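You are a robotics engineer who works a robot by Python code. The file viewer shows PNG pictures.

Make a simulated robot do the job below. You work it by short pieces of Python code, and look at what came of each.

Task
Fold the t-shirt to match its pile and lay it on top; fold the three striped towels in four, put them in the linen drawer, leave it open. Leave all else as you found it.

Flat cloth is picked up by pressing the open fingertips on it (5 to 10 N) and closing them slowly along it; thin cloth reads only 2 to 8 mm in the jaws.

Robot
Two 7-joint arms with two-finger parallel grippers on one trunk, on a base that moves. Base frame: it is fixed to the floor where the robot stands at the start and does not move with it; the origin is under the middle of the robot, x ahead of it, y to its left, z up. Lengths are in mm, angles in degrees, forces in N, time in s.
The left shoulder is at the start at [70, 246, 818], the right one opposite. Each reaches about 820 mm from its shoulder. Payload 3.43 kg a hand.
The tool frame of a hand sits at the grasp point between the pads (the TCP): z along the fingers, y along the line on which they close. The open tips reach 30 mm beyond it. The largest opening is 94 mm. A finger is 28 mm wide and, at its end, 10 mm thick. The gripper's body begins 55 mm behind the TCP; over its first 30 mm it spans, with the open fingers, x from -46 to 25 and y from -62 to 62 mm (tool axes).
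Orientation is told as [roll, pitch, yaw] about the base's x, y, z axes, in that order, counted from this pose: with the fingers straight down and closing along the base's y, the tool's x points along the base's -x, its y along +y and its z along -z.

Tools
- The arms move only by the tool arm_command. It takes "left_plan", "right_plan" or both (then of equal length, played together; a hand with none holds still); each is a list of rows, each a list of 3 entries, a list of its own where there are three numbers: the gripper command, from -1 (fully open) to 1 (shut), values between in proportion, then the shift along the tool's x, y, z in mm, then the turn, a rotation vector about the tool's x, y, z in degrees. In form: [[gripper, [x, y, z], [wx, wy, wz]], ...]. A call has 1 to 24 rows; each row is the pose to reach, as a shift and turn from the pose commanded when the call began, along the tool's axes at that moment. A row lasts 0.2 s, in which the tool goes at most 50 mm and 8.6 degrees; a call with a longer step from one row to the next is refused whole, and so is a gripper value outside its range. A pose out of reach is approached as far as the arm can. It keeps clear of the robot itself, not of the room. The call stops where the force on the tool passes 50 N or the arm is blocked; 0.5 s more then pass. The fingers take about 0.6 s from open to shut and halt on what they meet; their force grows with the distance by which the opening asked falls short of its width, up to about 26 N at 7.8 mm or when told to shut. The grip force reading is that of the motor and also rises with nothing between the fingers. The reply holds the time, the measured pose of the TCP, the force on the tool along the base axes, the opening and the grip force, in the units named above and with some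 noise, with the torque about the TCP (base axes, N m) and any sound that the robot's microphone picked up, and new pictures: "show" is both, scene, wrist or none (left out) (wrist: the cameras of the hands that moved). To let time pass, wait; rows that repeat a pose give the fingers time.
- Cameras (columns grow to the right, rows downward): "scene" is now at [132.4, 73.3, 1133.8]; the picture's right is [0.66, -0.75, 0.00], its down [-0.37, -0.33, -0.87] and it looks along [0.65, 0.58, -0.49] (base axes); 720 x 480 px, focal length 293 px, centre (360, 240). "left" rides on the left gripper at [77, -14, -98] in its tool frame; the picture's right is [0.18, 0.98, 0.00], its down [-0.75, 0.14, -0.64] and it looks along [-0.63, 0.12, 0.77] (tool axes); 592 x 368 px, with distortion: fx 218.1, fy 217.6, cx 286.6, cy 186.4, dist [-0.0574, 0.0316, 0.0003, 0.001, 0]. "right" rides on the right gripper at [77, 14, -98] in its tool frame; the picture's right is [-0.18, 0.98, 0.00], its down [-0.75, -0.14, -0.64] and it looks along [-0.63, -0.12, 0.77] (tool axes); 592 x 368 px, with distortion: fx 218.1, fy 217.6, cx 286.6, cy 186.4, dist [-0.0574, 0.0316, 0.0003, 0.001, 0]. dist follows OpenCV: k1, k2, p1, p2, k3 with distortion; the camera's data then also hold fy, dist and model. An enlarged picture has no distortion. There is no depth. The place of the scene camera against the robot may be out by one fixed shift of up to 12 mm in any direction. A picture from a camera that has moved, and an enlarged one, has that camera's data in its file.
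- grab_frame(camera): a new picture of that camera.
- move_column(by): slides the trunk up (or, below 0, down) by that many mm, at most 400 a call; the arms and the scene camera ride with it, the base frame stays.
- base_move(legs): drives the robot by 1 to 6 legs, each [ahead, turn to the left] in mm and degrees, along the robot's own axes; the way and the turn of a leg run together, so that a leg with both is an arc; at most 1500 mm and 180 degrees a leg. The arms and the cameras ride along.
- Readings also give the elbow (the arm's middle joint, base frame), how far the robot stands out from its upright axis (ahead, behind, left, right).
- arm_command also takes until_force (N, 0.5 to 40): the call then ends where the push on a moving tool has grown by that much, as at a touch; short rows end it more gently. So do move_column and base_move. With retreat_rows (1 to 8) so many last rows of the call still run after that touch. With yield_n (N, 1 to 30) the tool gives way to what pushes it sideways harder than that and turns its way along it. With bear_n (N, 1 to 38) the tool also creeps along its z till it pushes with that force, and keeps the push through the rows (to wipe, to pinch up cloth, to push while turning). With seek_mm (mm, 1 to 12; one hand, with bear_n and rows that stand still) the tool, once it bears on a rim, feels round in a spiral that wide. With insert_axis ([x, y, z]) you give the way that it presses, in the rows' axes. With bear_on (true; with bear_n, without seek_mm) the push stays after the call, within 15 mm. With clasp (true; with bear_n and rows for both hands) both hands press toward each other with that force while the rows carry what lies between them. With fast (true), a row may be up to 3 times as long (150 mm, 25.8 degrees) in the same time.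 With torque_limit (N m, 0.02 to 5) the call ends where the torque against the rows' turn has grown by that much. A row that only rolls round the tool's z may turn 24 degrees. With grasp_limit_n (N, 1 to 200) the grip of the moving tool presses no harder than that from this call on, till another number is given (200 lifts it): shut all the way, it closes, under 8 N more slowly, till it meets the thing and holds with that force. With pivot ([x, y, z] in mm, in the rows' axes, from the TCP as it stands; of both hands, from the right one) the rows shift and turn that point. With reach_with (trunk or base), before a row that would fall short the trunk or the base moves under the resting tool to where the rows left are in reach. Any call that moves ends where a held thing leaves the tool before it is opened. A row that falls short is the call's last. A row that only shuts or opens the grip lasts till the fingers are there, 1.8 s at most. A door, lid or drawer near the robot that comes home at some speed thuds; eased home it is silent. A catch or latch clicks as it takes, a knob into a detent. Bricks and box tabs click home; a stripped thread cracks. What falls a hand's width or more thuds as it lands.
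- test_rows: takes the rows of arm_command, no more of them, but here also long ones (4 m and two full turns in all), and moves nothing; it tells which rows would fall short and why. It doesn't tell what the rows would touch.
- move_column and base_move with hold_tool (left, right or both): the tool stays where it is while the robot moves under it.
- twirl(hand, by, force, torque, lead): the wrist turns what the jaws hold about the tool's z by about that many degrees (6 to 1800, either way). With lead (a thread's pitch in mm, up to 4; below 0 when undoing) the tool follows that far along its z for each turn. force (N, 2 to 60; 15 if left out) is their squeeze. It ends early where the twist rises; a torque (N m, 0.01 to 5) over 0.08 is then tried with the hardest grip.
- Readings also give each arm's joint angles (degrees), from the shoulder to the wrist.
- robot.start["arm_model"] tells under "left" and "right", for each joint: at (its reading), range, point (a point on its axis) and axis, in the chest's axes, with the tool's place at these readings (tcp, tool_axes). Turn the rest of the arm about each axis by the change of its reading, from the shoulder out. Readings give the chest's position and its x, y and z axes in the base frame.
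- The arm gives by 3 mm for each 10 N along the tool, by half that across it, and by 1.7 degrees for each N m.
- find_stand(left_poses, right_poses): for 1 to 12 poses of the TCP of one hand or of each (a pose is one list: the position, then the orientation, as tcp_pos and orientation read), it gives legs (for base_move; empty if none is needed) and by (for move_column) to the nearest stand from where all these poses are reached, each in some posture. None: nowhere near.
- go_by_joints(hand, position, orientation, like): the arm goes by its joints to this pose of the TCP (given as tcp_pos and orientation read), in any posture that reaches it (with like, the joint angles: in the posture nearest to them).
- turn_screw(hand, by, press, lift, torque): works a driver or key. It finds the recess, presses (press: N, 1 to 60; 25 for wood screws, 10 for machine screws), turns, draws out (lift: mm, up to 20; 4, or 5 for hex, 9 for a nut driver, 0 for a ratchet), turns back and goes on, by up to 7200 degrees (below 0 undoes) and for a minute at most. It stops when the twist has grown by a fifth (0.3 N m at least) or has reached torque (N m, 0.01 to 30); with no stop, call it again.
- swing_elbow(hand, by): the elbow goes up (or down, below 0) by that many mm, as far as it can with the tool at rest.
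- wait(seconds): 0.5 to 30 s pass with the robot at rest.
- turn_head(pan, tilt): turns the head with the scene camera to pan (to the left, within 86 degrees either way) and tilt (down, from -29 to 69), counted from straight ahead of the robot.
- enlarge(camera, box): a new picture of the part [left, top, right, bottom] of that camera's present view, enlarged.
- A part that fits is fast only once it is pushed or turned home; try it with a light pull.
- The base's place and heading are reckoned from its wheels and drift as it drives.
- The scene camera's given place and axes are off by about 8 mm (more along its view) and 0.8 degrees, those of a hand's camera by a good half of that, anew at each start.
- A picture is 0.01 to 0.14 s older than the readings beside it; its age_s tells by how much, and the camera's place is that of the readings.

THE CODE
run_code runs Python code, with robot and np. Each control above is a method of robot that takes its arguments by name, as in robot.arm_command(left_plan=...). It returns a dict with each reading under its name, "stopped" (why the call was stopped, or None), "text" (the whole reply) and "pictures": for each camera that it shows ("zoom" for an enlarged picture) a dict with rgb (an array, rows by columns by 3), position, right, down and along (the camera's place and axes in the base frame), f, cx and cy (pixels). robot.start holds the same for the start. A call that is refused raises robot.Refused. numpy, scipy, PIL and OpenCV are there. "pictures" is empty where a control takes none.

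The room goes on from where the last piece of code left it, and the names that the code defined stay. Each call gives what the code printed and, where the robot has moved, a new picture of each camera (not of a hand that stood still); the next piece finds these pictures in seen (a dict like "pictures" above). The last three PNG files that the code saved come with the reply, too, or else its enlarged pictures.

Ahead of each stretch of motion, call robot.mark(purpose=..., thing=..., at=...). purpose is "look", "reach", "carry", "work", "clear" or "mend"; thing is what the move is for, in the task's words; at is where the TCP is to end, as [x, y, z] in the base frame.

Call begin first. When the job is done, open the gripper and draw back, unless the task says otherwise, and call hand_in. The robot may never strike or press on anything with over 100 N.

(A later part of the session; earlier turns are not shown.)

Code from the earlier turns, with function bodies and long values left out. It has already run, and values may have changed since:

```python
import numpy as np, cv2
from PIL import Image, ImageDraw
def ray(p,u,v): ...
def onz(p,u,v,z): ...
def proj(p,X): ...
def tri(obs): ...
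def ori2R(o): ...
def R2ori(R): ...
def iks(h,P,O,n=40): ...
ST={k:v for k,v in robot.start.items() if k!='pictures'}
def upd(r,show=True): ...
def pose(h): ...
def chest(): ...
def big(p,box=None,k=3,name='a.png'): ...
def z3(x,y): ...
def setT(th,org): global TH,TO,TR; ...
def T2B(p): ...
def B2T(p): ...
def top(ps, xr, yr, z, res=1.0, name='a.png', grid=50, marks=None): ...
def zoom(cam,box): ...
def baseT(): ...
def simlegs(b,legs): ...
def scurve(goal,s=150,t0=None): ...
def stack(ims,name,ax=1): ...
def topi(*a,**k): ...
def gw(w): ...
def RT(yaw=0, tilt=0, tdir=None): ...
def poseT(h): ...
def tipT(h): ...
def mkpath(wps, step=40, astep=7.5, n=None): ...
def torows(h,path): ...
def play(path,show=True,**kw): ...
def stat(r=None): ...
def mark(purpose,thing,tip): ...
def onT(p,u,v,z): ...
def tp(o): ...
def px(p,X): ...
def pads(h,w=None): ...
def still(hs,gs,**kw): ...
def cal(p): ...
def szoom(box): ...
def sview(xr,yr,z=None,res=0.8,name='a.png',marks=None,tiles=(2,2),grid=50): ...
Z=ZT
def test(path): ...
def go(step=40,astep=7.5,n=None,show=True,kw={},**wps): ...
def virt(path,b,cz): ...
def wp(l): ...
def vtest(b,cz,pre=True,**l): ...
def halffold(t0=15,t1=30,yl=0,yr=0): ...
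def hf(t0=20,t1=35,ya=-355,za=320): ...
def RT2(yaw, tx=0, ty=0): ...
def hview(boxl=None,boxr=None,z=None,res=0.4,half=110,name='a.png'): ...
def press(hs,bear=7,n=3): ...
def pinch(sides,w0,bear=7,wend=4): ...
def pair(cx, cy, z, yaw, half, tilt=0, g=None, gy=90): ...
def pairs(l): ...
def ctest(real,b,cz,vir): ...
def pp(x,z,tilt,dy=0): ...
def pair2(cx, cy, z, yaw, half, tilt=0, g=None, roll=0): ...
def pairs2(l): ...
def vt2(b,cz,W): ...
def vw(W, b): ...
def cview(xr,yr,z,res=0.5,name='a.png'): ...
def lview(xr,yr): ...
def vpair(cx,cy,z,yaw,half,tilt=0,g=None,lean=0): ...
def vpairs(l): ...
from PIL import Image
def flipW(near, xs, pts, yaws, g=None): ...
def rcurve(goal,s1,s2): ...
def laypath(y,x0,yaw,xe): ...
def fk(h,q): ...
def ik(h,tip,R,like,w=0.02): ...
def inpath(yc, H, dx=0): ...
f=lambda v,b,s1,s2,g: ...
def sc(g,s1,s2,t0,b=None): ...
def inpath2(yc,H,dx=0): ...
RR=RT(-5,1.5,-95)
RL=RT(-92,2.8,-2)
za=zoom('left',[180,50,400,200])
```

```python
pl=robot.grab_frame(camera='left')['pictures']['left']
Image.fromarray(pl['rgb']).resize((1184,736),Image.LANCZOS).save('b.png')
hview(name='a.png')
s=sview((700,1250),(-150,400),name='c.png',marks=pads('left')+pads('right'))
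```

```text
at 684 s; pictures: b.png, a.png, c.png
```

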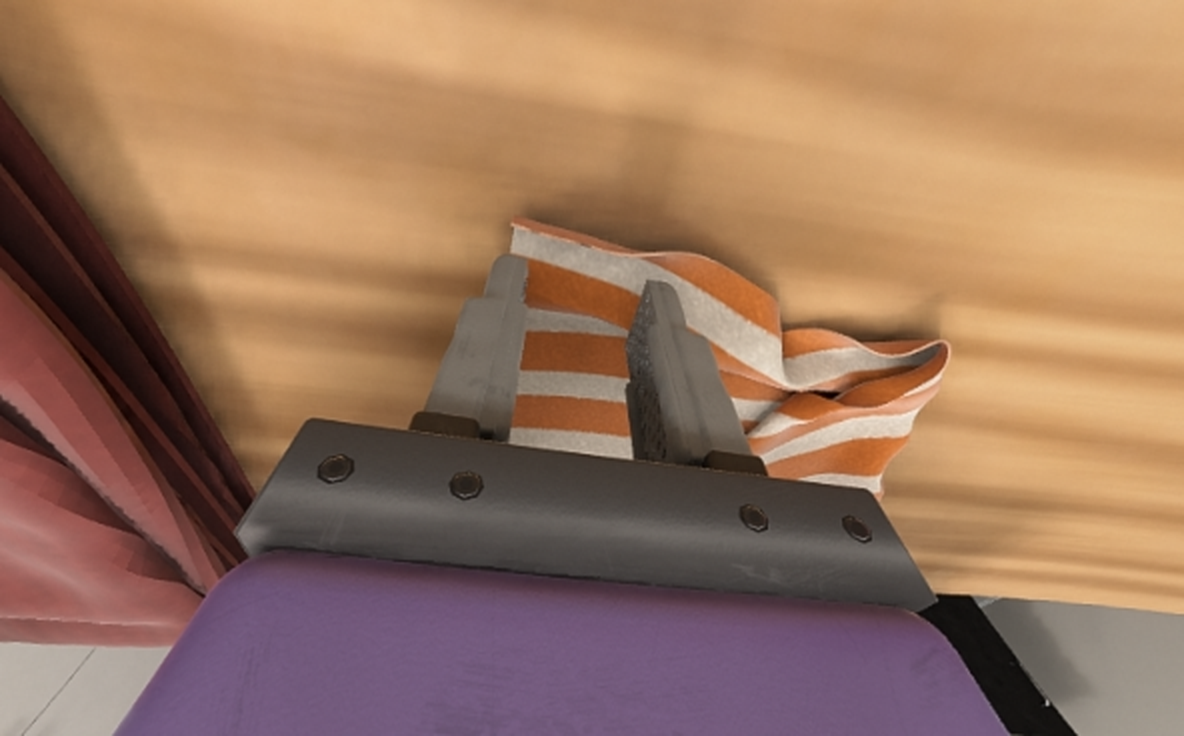

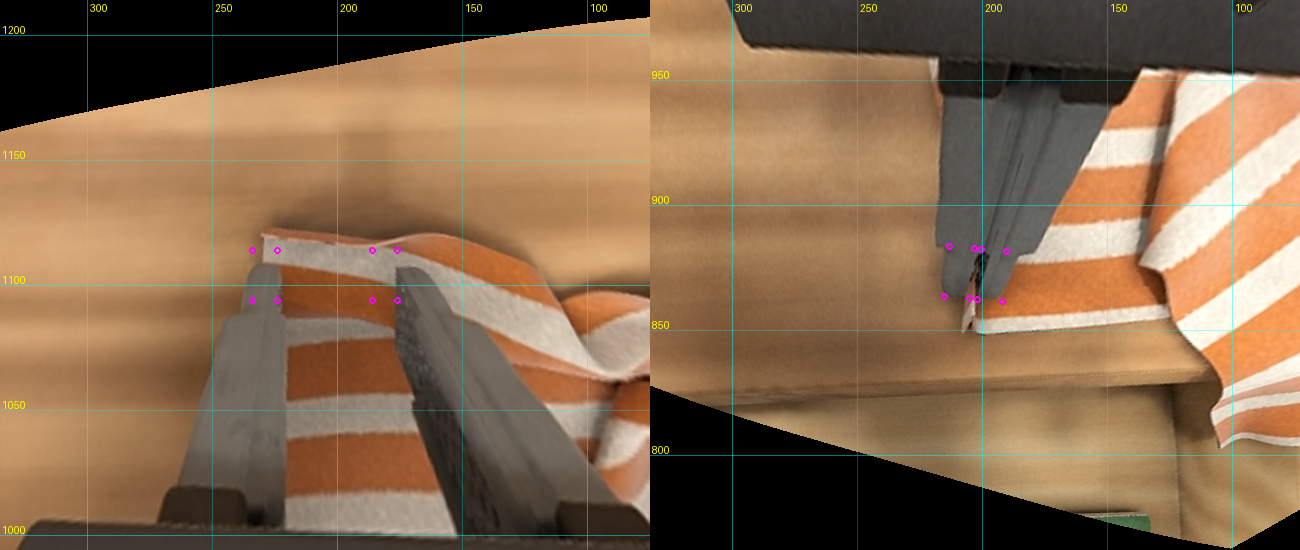

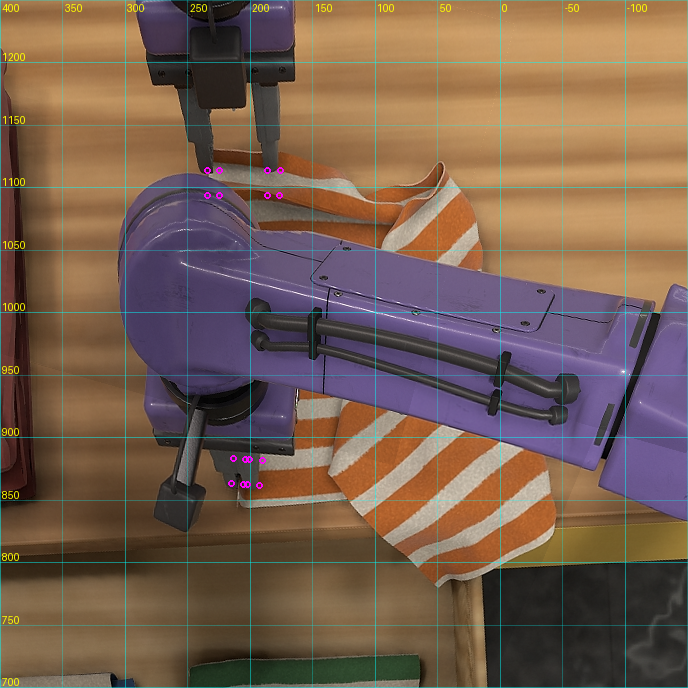

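```python
mark('reach','orange striped towel',(1101,216,Z+2))
go(left=[((1102,213,Z+17),RT(-180,1.5,-90),gw(38)),((1101,216,Z+4),RT(-180,1.5,-90),gw(38))],step=15,show=False)
press(['left']);stat()
hview(name='a.png')
```

```text
t=686.4 stop: None base [456.8 183.  -15.9] chest z 1154
  l tip [1100.9  215.6  780.7] ori [  1.6   0.1 179.9] F [-1.8  0.4  6.3] w 37.8 gf 0.2 q [  89   28   63   64  -56  -75 -110] el [ 880.  436. 1136.]
  r tip [871.7 202.8 783.6] ori [-1.6  0.2 -5.2] F [0.7 0.7 0.2] w 3.1 gf 3.6 q [ 73  -6  82  78 -75 -98 106] el [ 735.  -91. 1068.]
at 686 s; pictures: scene, left, a.png
```

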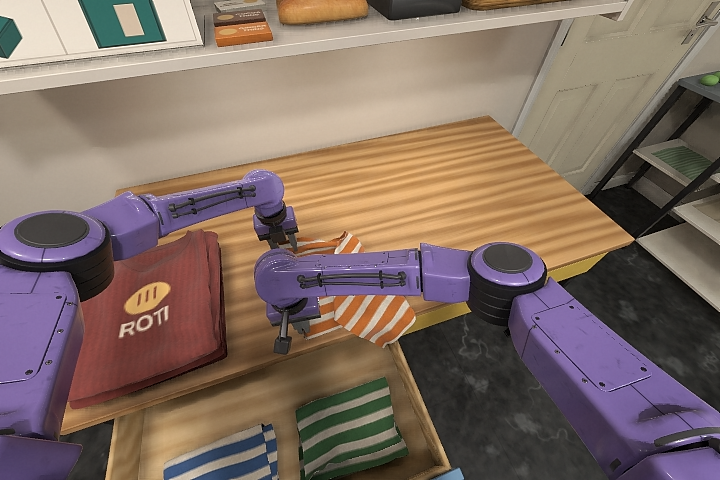

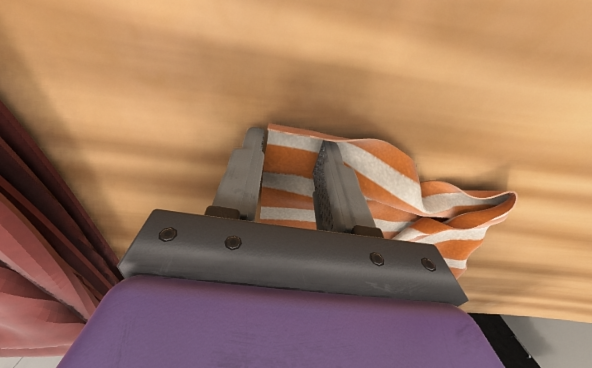

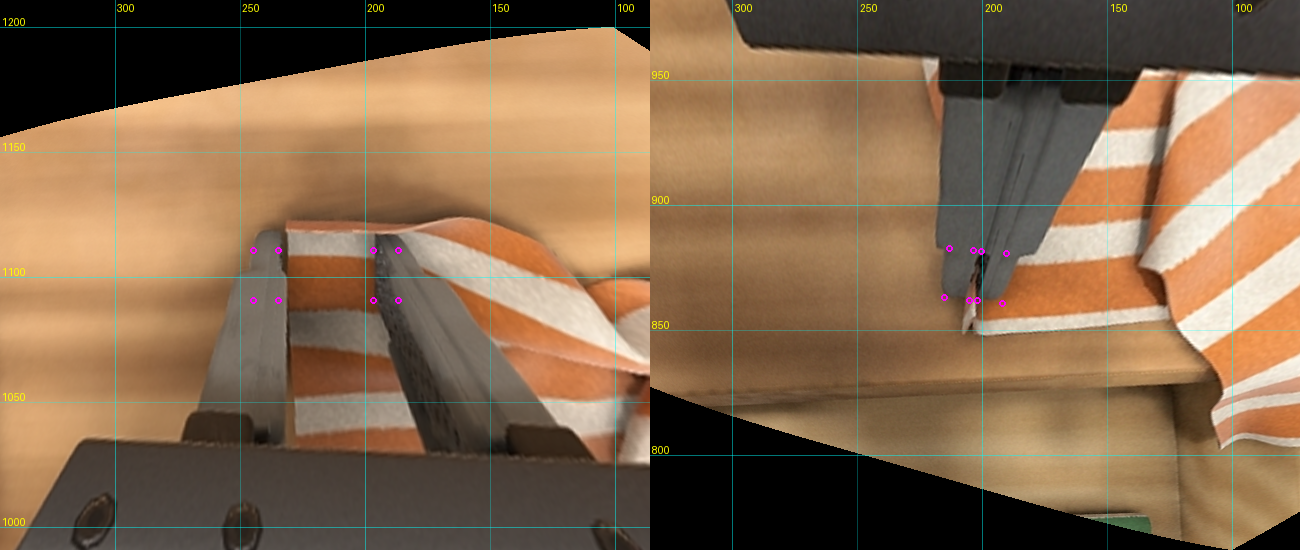

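```python
mark('work','orange striped towel',(1101,199,Z+1))
pinch(dict(left=1),38)
hview(name='a.png')
```

```text
t=687.8 stop: None base [456.8 183.  -15.9] chest z 1154
  l tip [1100.8  199.6  781. ] ori [  1.3   0.3 180. ] F [-0.3  1.3  6.1] w 5.0 gf 5.3 q [  89   25   63   62  -55  -76 -109] el [ 882.  422. 1135.]
  r tip [871.8 202.9 783.6] ori [-1.6  0.2 -5.2] F [0.6 0.2 0.1] w 3.1 gf 3.6 q [ 73  -6  82  78 -75 -98 106] el [ 735.  -91. 1068.]
   ["left joints allow a turn about the tool's z of: [60.0, -320.0]", 'stops so far: 1']
at 688 s; pictures: scene, left, a.png
```

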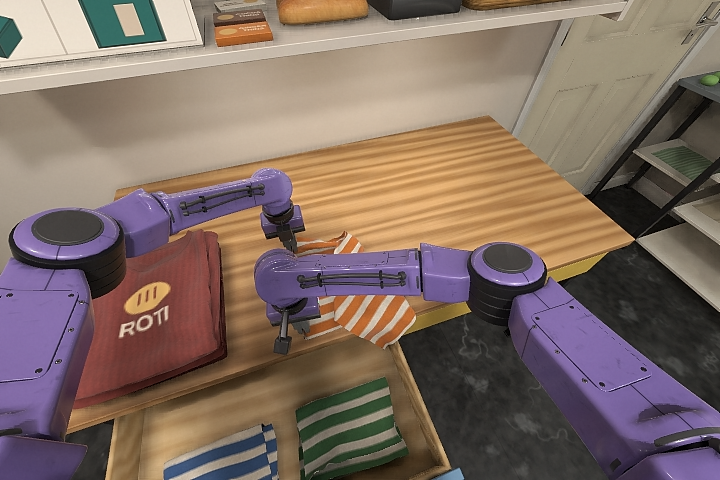

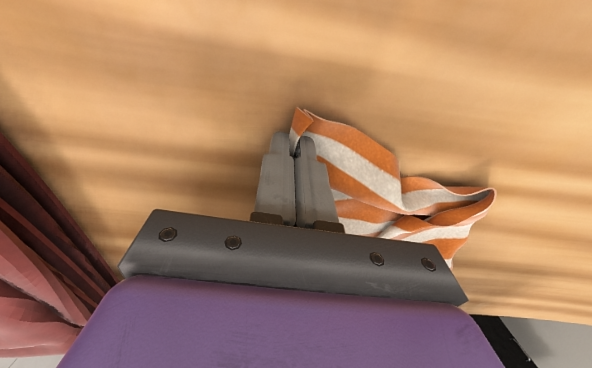

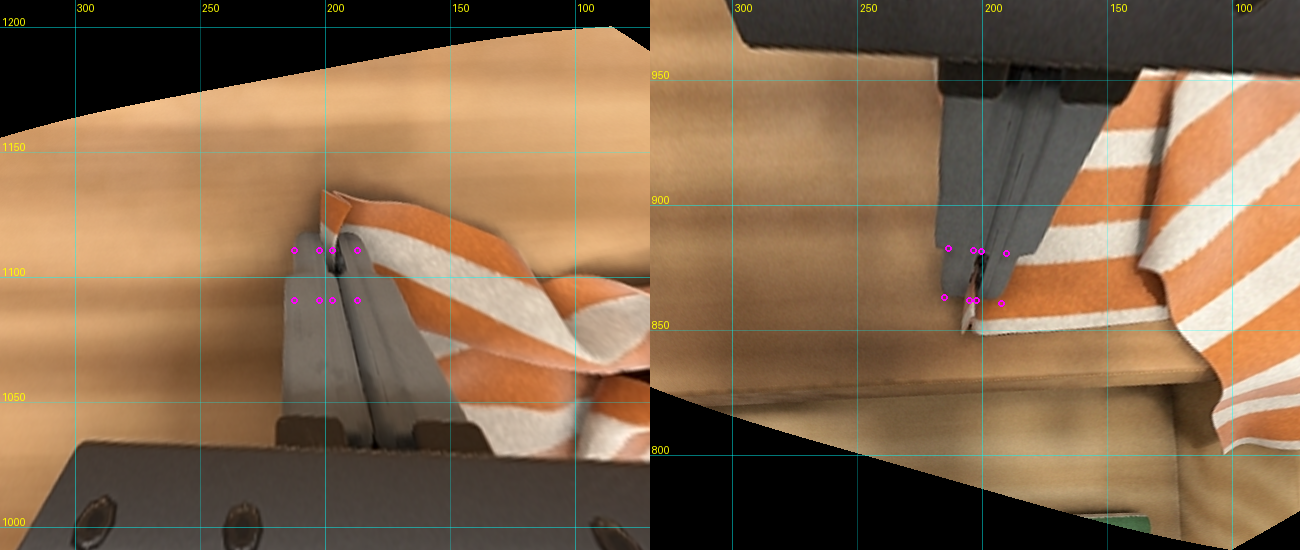

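```python
b=baseT();print(b)
def first(yc,H,dx):
    return pairs2([(795,yc,Z+305,0,H,0),(880,yc,Z+298,0,H,8),(980,yc,Z+262,0,H,18),(1080+dx/2,yc,Z+200,0,H,28),(1182+dx,yc,Z+196,0,H,30),(1105+dx,yc,Z+184,0,H,30),(1030+dx,yc,Z+118,0,H,33),(960+dx,yc,Z+54,0,H,35),(910+dx,yc,Z+18,0,H,32),(865+dx,yc,Z+16,0,H,2)])
def second(yc,xs):
    y0=yc-150+22;e=yc+150
    return flipW('right',xs,[(y0,Z+2,3),(y0+12,Z+35,3),(y0+50,Z+85,0),(y0+118,Z+112,-8),(y0+175,Z+88,-14),(y0+218,Z+48,-17),(e-27,Z+20,-17),(e-1,Z+62,-17)],(0,-180))
for bb in [b,(457,183,-8),(457,183,0)]:
    for cz in (1154,):
        print(bb,cz,'first',vt2(bb,cz,first(155,120,-35)))
        print(bb,cz,'second',vt2(bb,cz,second(155,(888,1045))))
```

```text
[456.8 183.  -15.9]
[456.8 183.  -15.9] 1154 first every row is in reach
[456.8 183.  -15.9] 1154 second right hand would fall short: row 6, 7, 8 (row 6: the arm would meet the robot's body; short by 23.0 mm and 1.0 degrees; no clear posture reaches the last pose from here; it does with the tool turned by [28.0, 12.0, 0.0] degrees about the base axes; with reach_with the robot looks for a place from wh
(457, 183, -8) 1154 first every row is in reach
(457, 183, -8) 1154 second left hand would fall short: row 1, 2 (row 1: joint 2 at its end (1 is at the shoulder); short by 45.0 mm and 2.0 degrees; another posture of the arm reaches the last pose; with reach_with the robot looks for a place from which the rows are in reach) | right hand would fall short: row 7, 8 (row 7: join
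(457, 183, 0) 1154 first every row is in reach
(457, 183, 0) 1154 second left hand would fall short: row 1, 2, 3 (row 1: joint 2 at its end (1 is at the shoulder); short by 110.0 mm and 5.0 degrees; another posture of the arm reaches the last pose; with reach_with the robot looks for a place from which the rows are in reach)
at 688 s; pictures: scene
```

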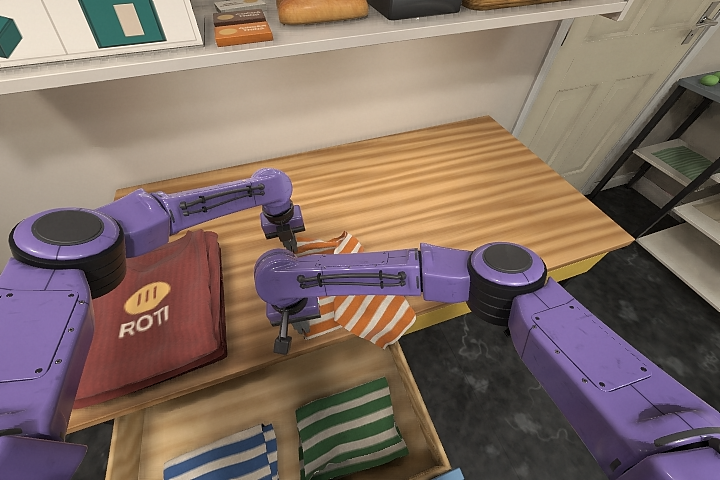

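```python
import re
def brief(t):
    if 'every row' in t: return 'OK'
    return ' ; '.join(m for m in re.findall(r'(\w+ hand would fall short: row [\d, ]+)\(row \d+: ([^;]*); short by ([\d.]+)',t) for m in [' '.join(m)])
def vt3(b,cz,W):
    return brief(vtest(b,cz,pre=False,left=[w[:2] for w in W['left']],right=[w[:2] for w in W['right']]))
for hd in (-15.9,-12):
  for yc in (155,135,115):
    for cz in (1154,1125):
        print(hd,yc,cz,vt3((456.8,183,hd),cz,second(yc,(888,1045))))
```

```text
-15.9 155 1154 right hand would fall short: row 6, 7, 8  the arm would meet the robot's body 23.0
-15.9 155 1125 right hand would fall short: row 6, 7, 8  joint 2 at its end (1 is at the shoulder) 19.0
-15.9 135 1154 right hand would fall short: row 7, 8  joint 2 at its end (1 is at the shoulder) 46.0
-15.9 135 1125 right hand would fall short: row 7, 8  joint 2 at its end (1 is at the shoulder) 42.0
-15.9 115 1154 left hand would fall short: row 1  the arm is stretched 30.0 ; right hand would fall short: row 7, 8  the arm would meet the robot's body 24.0
-15.9 115 1125 left hand would fall short: row 1  joint 2 at its end (1 is at the shoulder) 17.0 ; right hand would fall short: row 7, 8  the arm would meet the robot's body 19.0
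-12 155 1154 left hand would fall short: row 1  joint 2 at its end (1 is at the shoulder) 12.0 ; right hand would fall short: row 7, 8  the arm would meet the robot's body 41.0
-12 155 1125 right hand would fall short: row 7, 8  the arm would meet the robot's body 35.0
-12 135 1154 left hand would fall short: row 1, 2  joint 2 at its end (1 is at the shoulder) 37.0 ; right hand would fall short: row 7, 8  the arm would meet the robot's body 18.0
-12 135 1125 left hand would fall short: row 1  the arm is stretched 25.0 ; right hand would fall short: row 7, 8  joint 2 at its end (1 is at the shoulder) 11.0
-12 115 1154 left hand would fall short: row 1, 2  joint 2 at its end (1 is at the shoulder) 62.0 ; right hand would fall short: row 8  the arm would meet the robot's body 37.0
-12 115 1125 left hand would fall short: row 1, 2  joint 2 at its end (1 is at the shoulder) 52.0 ; right hand would fall short: row 8  the arm would meet the robot's body 25.0
at 688 s; pictures: scene
```

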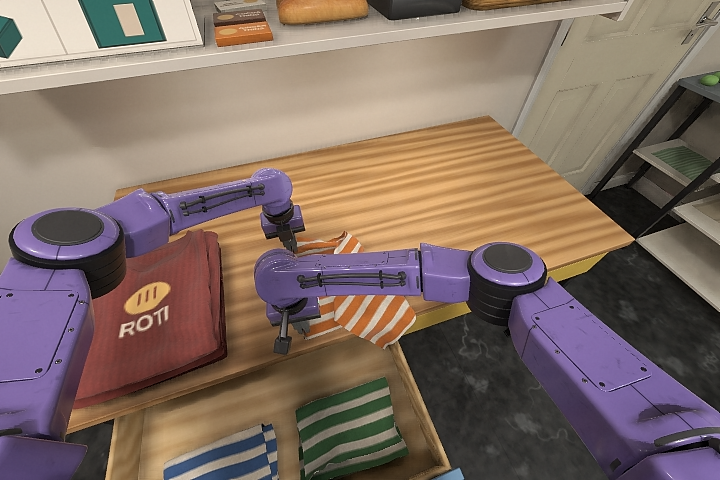

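```python
W=pairs2([(986,196,Z+85,-89,114.5,0),(972,176,Z+200,-74,116,0),(925,160,Z+320,-44,117,0),(855,155,Z+390,-14,118,0),(800,155,Z+395,0,118,0)])
pa=mkpath(W,step=32);print(len(pa['left']),test(pa))
print(ctest(W,baseT(),ST['chest position'][2],first(155,120,-30))[:600])
```

```text
19 True
every row is in reach
at 688 s; pictures: scene
```

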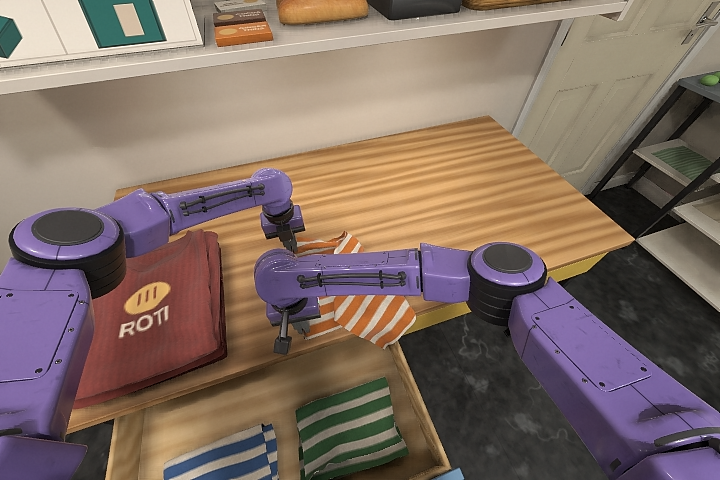

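```python
mark('work','orange striped towel',(800,155,Z+395))
r=play(pa)
```

```text
t=693.1 stop: None base [456.8 183.  -15.9] chest z 1156
  l tip [ 800.5  272.2 1174.3] ori [ -0.2  -0.1 -90.2] F [-1.6 -0.9  0.6] w 2.5 gf 25.9 q [ 160   55   64  125    1 -120   31] el [ 727.  593. 1329.]
  r tip [ 798.5   36.8 1175. ] ori [-0.3  0.  89.8] F [ 0.1 -0.1 -0.1] w 3.1 gf 3.7 q [ 112   27  108  105   -6 -143   36] el [ 667. -243. 1264.]
   ["left joints allow a turn about the tool's z of: [250.0, -140.0]", "right joints allow a turn about the tool's z of: [200.0, -230.0]", 'stops so far: 1']
at 693 s; pictures: scene, right, left
```

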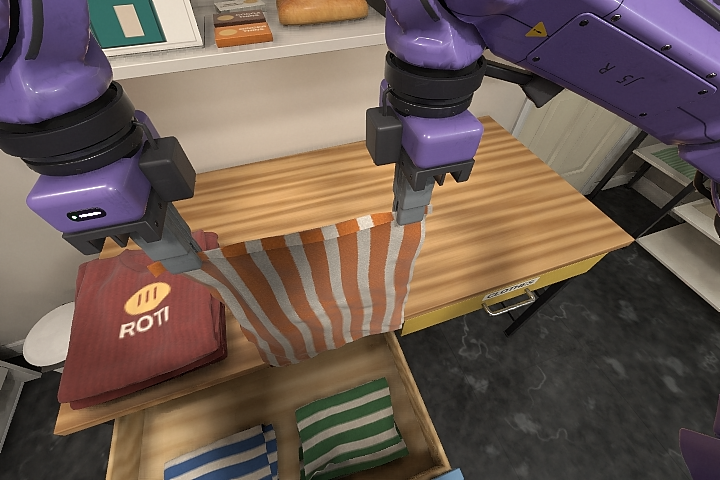

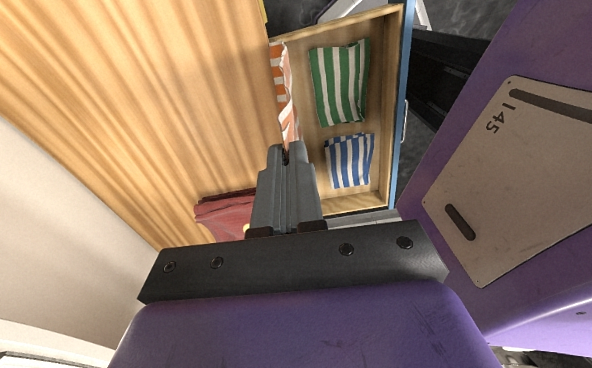

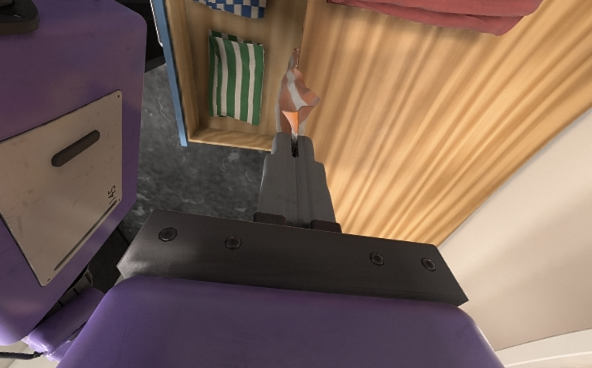

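```python
z=szoom([130,170,460,390]);Image.fromarray(z['rgb']).save('a.png');print(z['rgb'].shape)
def planeview(p,x,yr,zr,res=0.8):
    ys=np.arange(yr[1],yr[0],-res);zs=np.arange(zr[1],zr[0],-res);Y,Zz=np.meshgrid(ys,zs)
    W=np.stack([np.full(Y.size,x),Y.ravel(),Zz.ravel()],1)@TR.T+TO
    uv=proj(p,W).astype(np.float32).reshape(Y.shape+(2,))
    im=cv2.remap(np.ascontiguousarray(p['rgb']),uv[...,0]-0.5,uv[...,1]-0.5,cv2.INTER_CUBIC)
    I=Image.fromarray(im);d=ImageDraw.Draw(I,'RGBA')
    for zz in range(int(np.ceil(zr[0]/50)*50),zr[1],50):
        v=(zr[1]-zz)/res;d.line([(0,v),(I.width,v)],fill=(0,255,255,90));d.text((2,v-11),str(zz),fill=(255,255,0,255))
    for y in range(int(np.ceil(yr[0]/50)*50),yr[1],50):
        u=(yr[1]-y)/res;d.line([(u,0),(u,I.height)],fill=(0,255,255,90));d.text((u+2,2),str(y),fill=(255,255,0,255))
    return np.array(I)
Image.fromarray(planeview(z,800,(-40,350),(700,1230),0.7)).save('b.png')
```

```text
(480, 720, 3)
at 694 s; pictures: a.png, b.png
```

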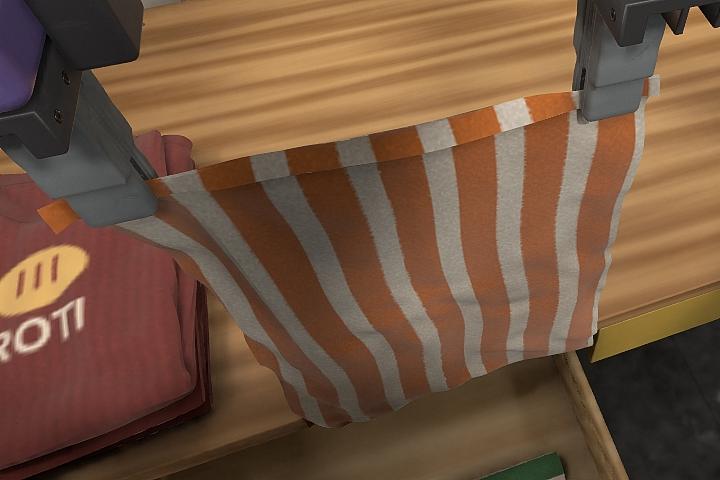

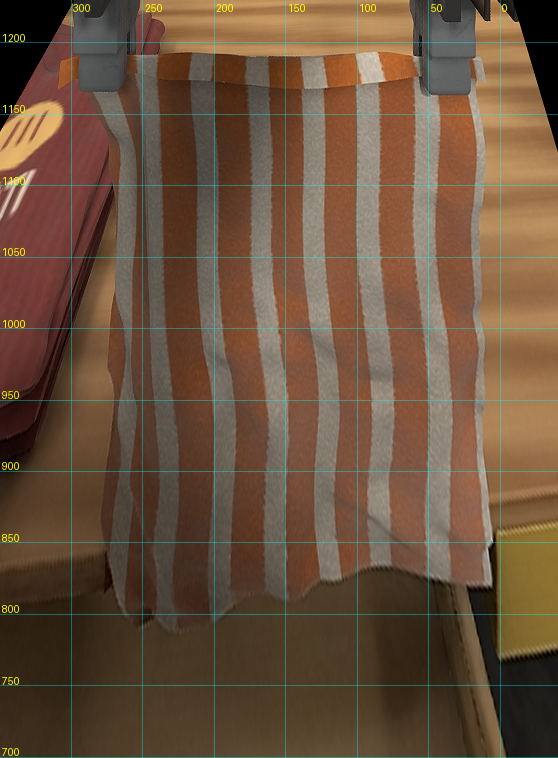

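```python
zr=zoom('right',[220,20,360,170]);zl=zoom('left',[220,20,360,170]);z2=szoom([240,280,430,390])
print(zr['rgb'].shape,zl['rgb'].shape)
stack([zl['rgb'],zr['rgb']],'a.png');Image.fromarray(z2['rgb']).save('b.png')
```

```text
(373, 592, 3) (373, 592, 3)
at 694 s; pictures: a.png, b.png
```

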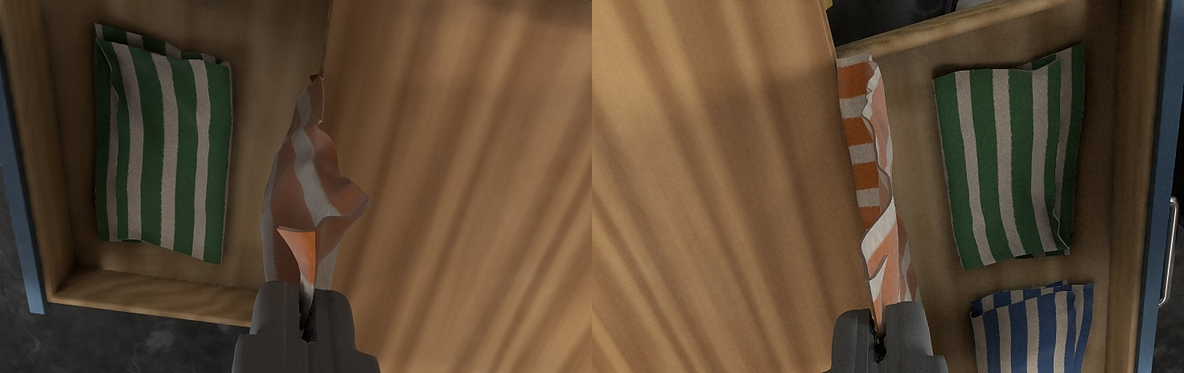

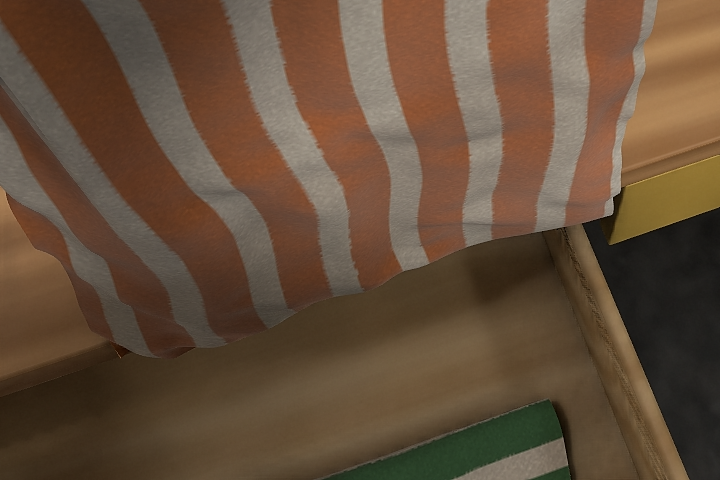

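```python
H=118.5
mark('work','orange striped towel',(788,165,Z+302))
go(**pairs2([(783,163,Z+370,0,H,0),(786,165,Z+302,0,H,0)]),step=25)
zr=zoom('right',[220,10,380,170]);zl=zoom('left',[210,10,370,170]);z2=szoom([130,220,460,440])
stack([zl['rgb'],zr['rgb']],'a.png');Image.fromarray(z2['rgb']).save('b.png')
```

```text
t=695.1 stop: None base [456.8 183.  -15.9] chest z 1155
  l tip [ 786.4  283.3 1082.8] ori [ -0.3  -0.1 -89.7] F [-0.9 -0.7  0.4] w 2.5 gf 26.3 q [ 145   64   69  140  -16 -112   35] el [ 751.  616. 1272.]
  r tip [ 786.2   46.4 1082.7] ori [ 0.2 -0.1 90.3] F [0.2 0.4 0.2] w 3.1 gf 3.2 q [  96   29  110  117  -22 -137   37] el [ 681. -255. 1195.]
   ["left joints allow a turn about the tool's z of: [260.0, -150.0]", "right joints allow a turn about the tool's z of: [210.0, -230.0]", 'stops so far: 1']
at 695 s; pictures: scene, right, left, a.png, b.png
```

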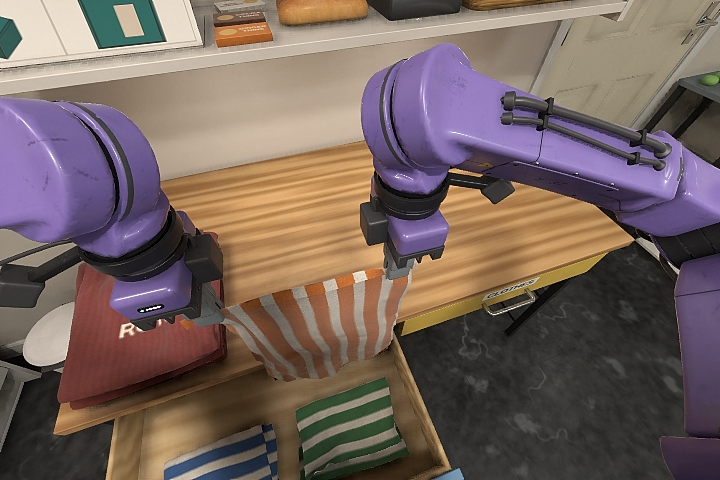

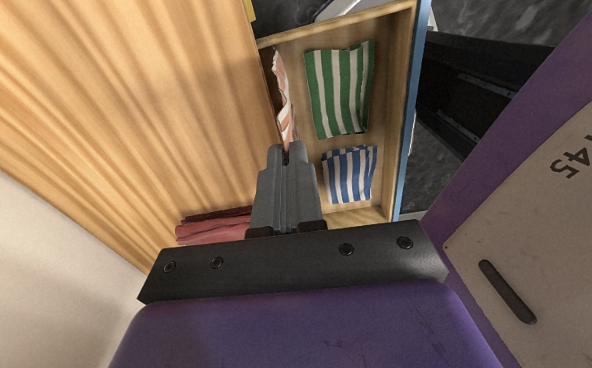

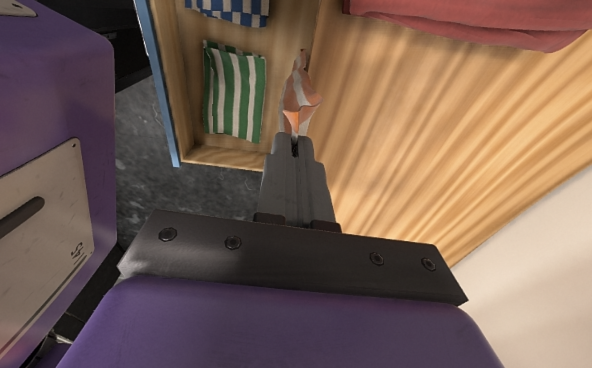

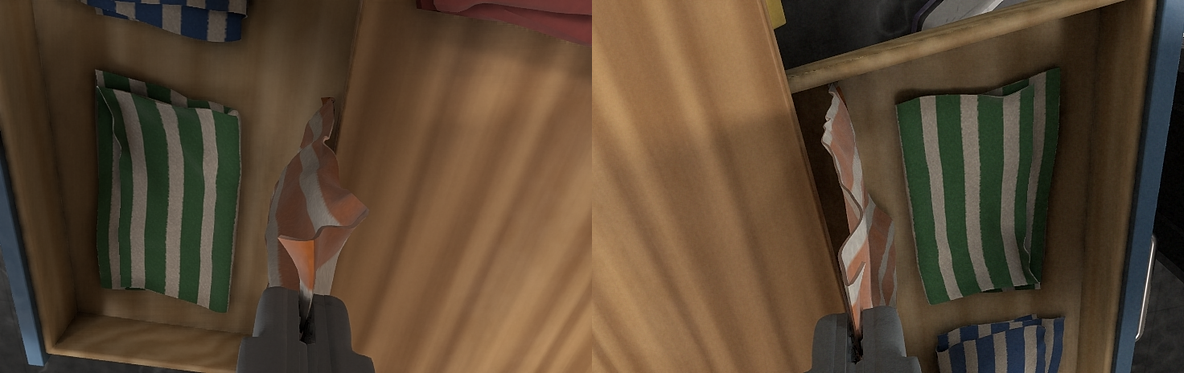

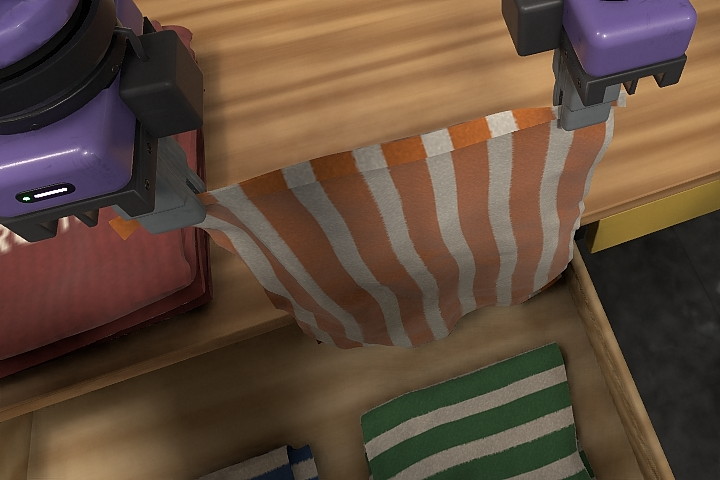

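```python
yc=163
W=pairs2([(880,164,Z+298,0,H,8),(980,yc,Z+262,0,H,18),(1070,yc,Z+202,0,H,28),(1140,yc,Z+196,0,H,30)])
mark('work','orange striped towel',(1140,yc,Z+196))
go(**W,step=28)
s=sview((780,1200),(-40,380),name='a.png',res=0.6)
```

```text
t=699.0 stop: None base [456.8 183.  -15.9] chest z 1156
  l tip [1139.6  282.1  978.6] ori [ 30.3   0.1 -90. ] F [-0.  -3.1 -0.5] w 2.5 gf 25.7 q [110  52  66  99 -84 -80   0] el [ 835.  552. 1215.]
  r tip [1139.3   43.9  978.4] ori [-30.2   0.   89.9] F [-0.4 -0.3  1. ] w 3.1 gf 3.8 q [  75   -2  120   54 -108  -95  -29] el [ 740. -112. 1097.]
   ["left joints allow a turn about the tool's z of: [170.0, -170.0]", "right joints allow a turn about the tool's z of: [200.0, -140.0]", 'stops so far: 1']
at 700 s; pictures: scene, right, left, a.png
```

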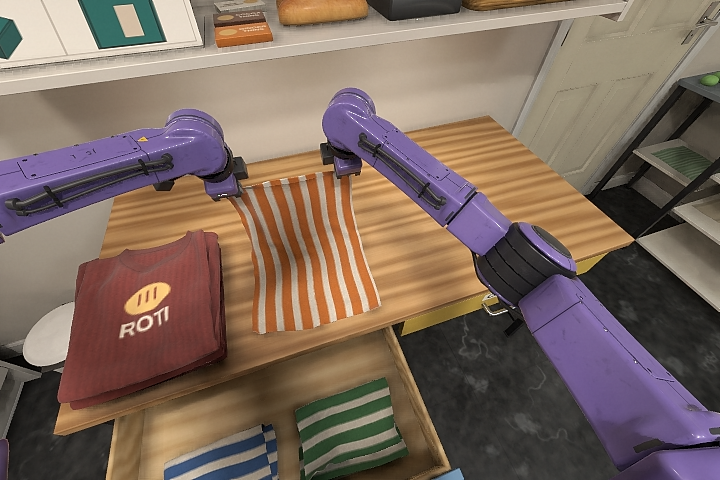

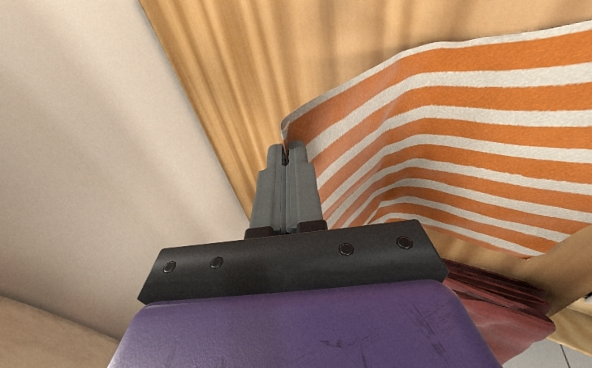

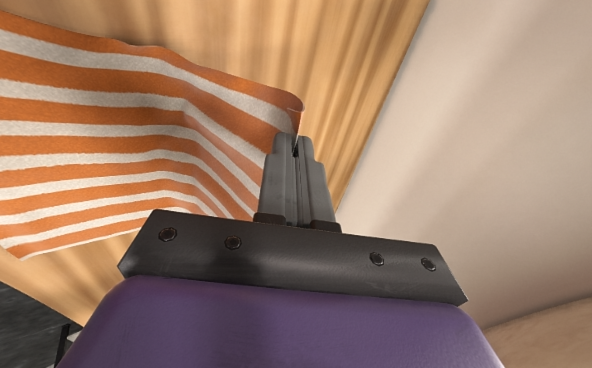

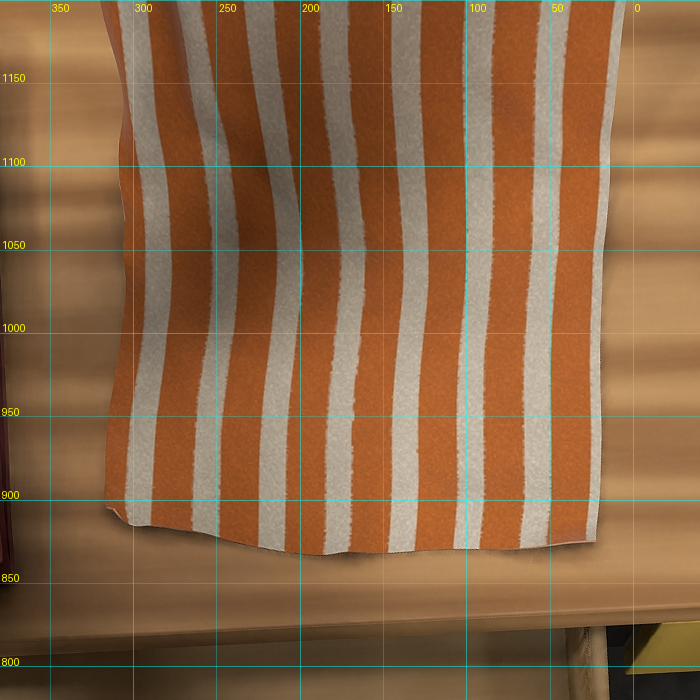

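```python
W=pairs2([(1090,yc,Z+186,0,H,30),(1016,yc,Z+121,-1,H,33),(946,yc,Z+56,-2,H,35),(898,yc,Z+19,-2.4,H,32)])
mark('work','orange striped towel',(898,yc,Z+19))
go(**W,step=22)
s=sview((780,1200),(-40,380),name='a.png',res=0.6,marks=pads('left')+pads('right'))
hview(name='b.png',half=130,res=0.5)
```

```text
t=703.3 stop: None base [456.8 183.  -15.9] chest z 1155
  l tip [903.1 280.6 800.1] ori [ 31.9  -0.2 -92.5] F [-0.4 -2.3  0. ] w 2.5 gf 25.7 q [  94   58   49  138 -127  -86   47] el [ 823.  579. 1147.]
  r tip [893.7  44.5 800.3] ori [-32.1   0.2  87.8] F [-0.8 -0.4  1.7] w 3.1 gf 3.3 q [  43   30  104  117 -129 -100    6] el [ 605. -238.  967.]
   ["left joints allow a turn about the tool's z of: [280.0, -130.0]", "right joints allow a turn about the tool's z of: [210.0, -240.0]", 'stops so far: 1']
at 703 s; pictures: scene, right, left, a.png, b.png
```

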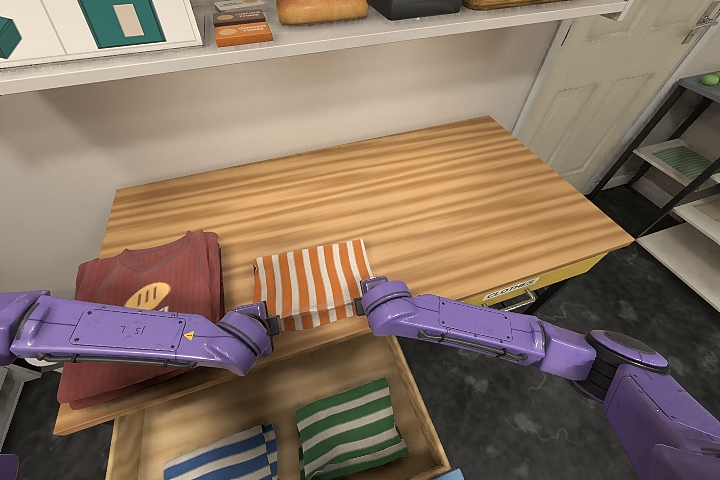

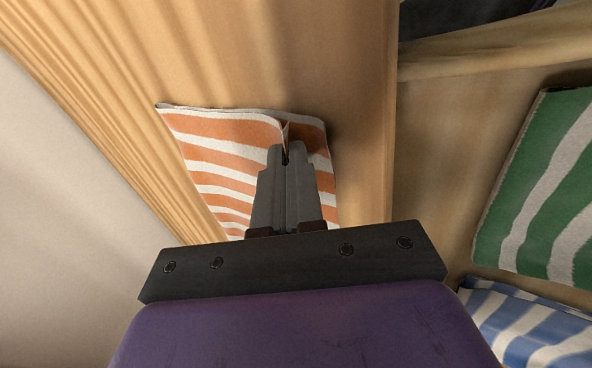

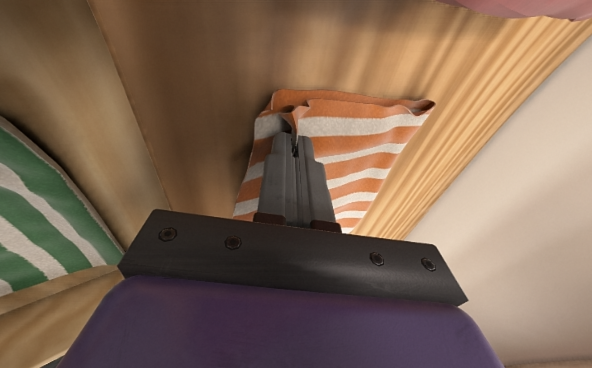

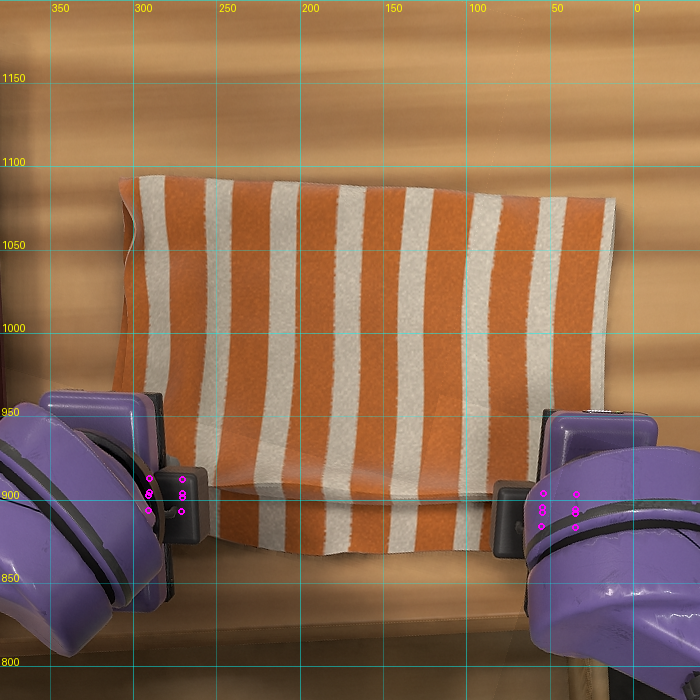

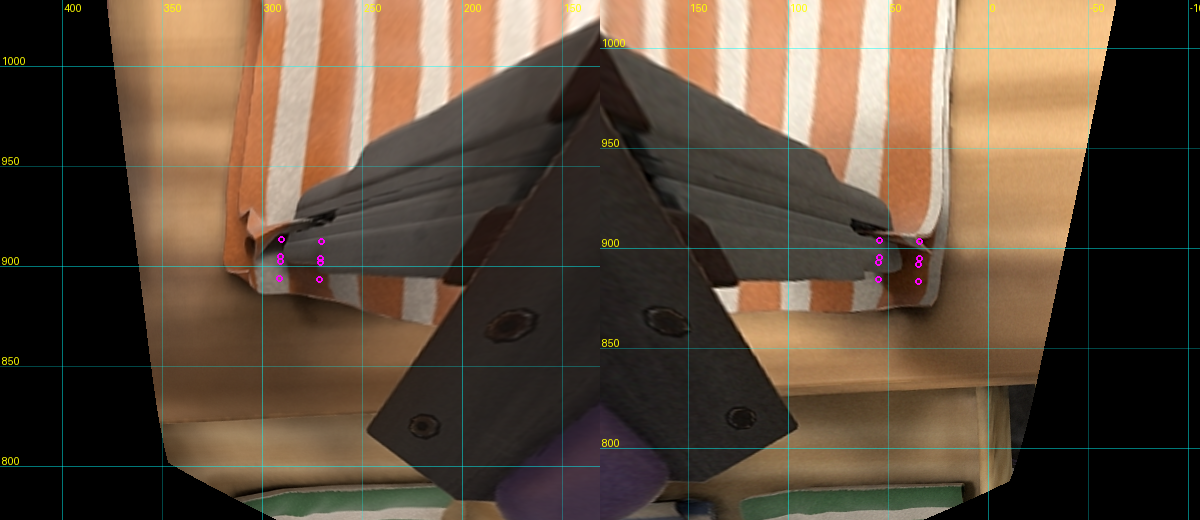

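```python
mark('clear','orange striped towel',(853,yc,Z+16))
still(['left','right'],[gw(22)]*2)
W=pairs2([(892,yc,Z+17,-2.4,H,22,gw(22)),(853,yc,Z+16,-2.4,H,2,gw(22))])
go(**W,step=14)
hview(name='b.png',half=130,res=0.5)
s=sview((780,1200),(-40,380),name='a.png',res=0.6,marks=pads('left')+pads('right'))
```

```text
t=706.3 stop: None base [456.8 183.  -15.9] chest z 1155
  l tip [858.6 282.  797.1] ori [  1.9   0.  -92.4] F [ 0.1 -0.3  0.2] w 21.4 gf 0.1 q [ 99  59  54 131 -87 -77  20] el [ 820.  583. 1164.]
  r tip [848.6  44.5 797.9] ori [-2.  -0.2 87.2] F [ 0.3 -0.   0.2] w 22.0 gf 0.1 q [  49   24  109  106  -86 -121   11] el [ 638. -221.  982.]
   ["left joints allow a turn about the tool's z of: [190.0, -150.0]", "right joints allow a turn about the tool's z of: [160.0, -180.0]", 'stops so far: 1']
at 706 s; pictures: scene, right, left, b.png, a.png
```

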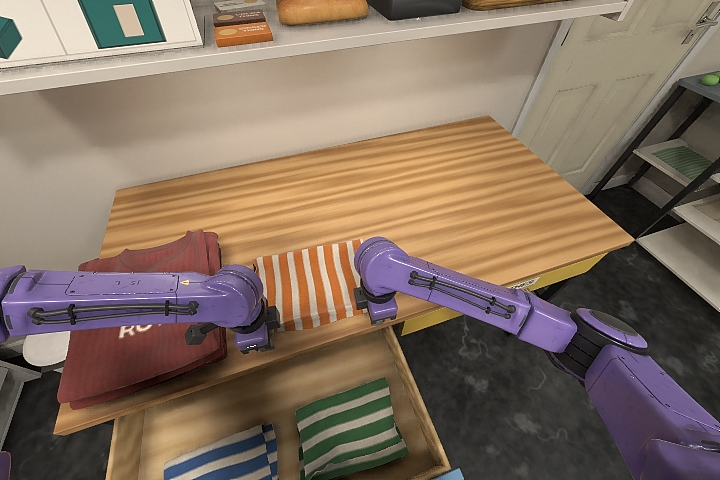

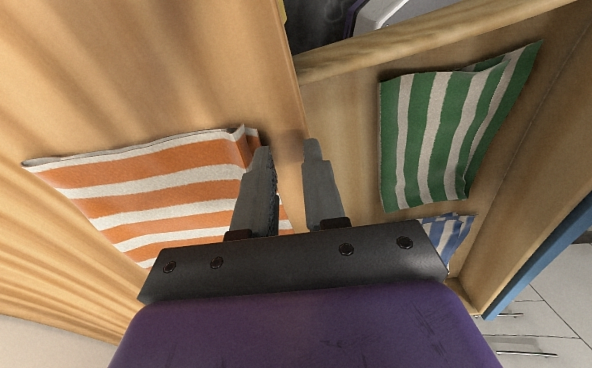

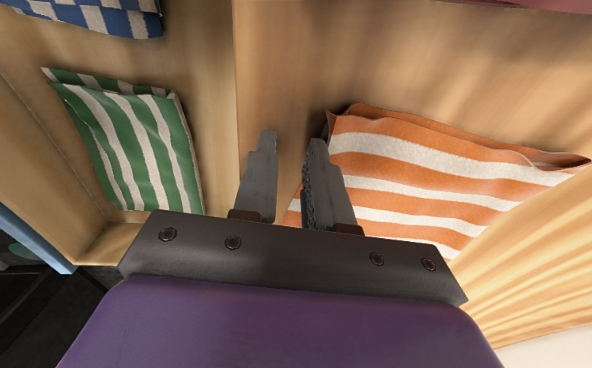

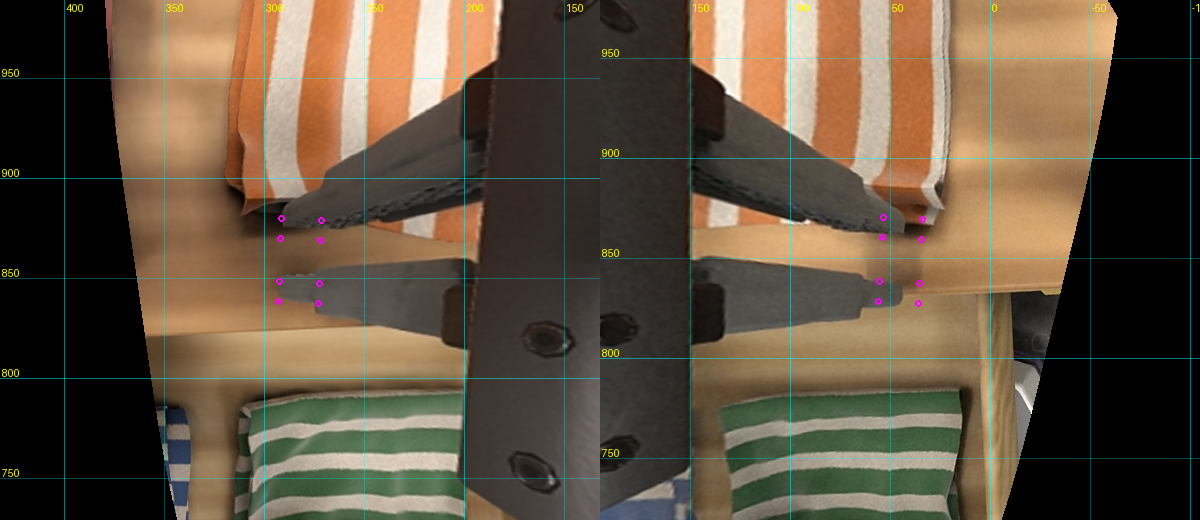

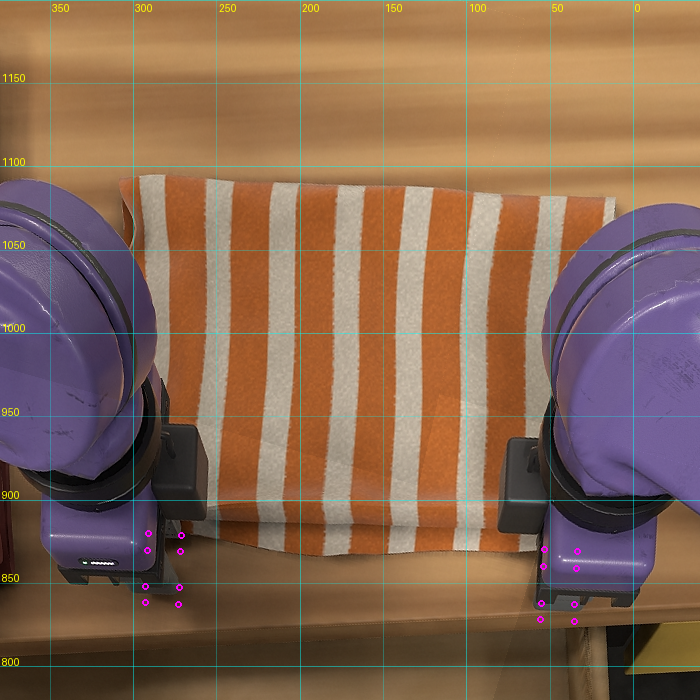

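```python
zr=zoom('right',[180,100,300,180]);zl=zoom('left',[290,85,410,165]);z2=szoom([270,290,370,345])
stack([zl['rgb'],zr['rgb']],'a.png');Image.fromarray(z2['rgb']).save('b.png')
zr=zoom('right',[10,100,290,260]);zl=zoom('left',[312,80,592,240]);stack([zl['rgb'],zr['rgb']],'c.png')
```

```text
at 706 s; pictures: a.png, b.png, c.png
```

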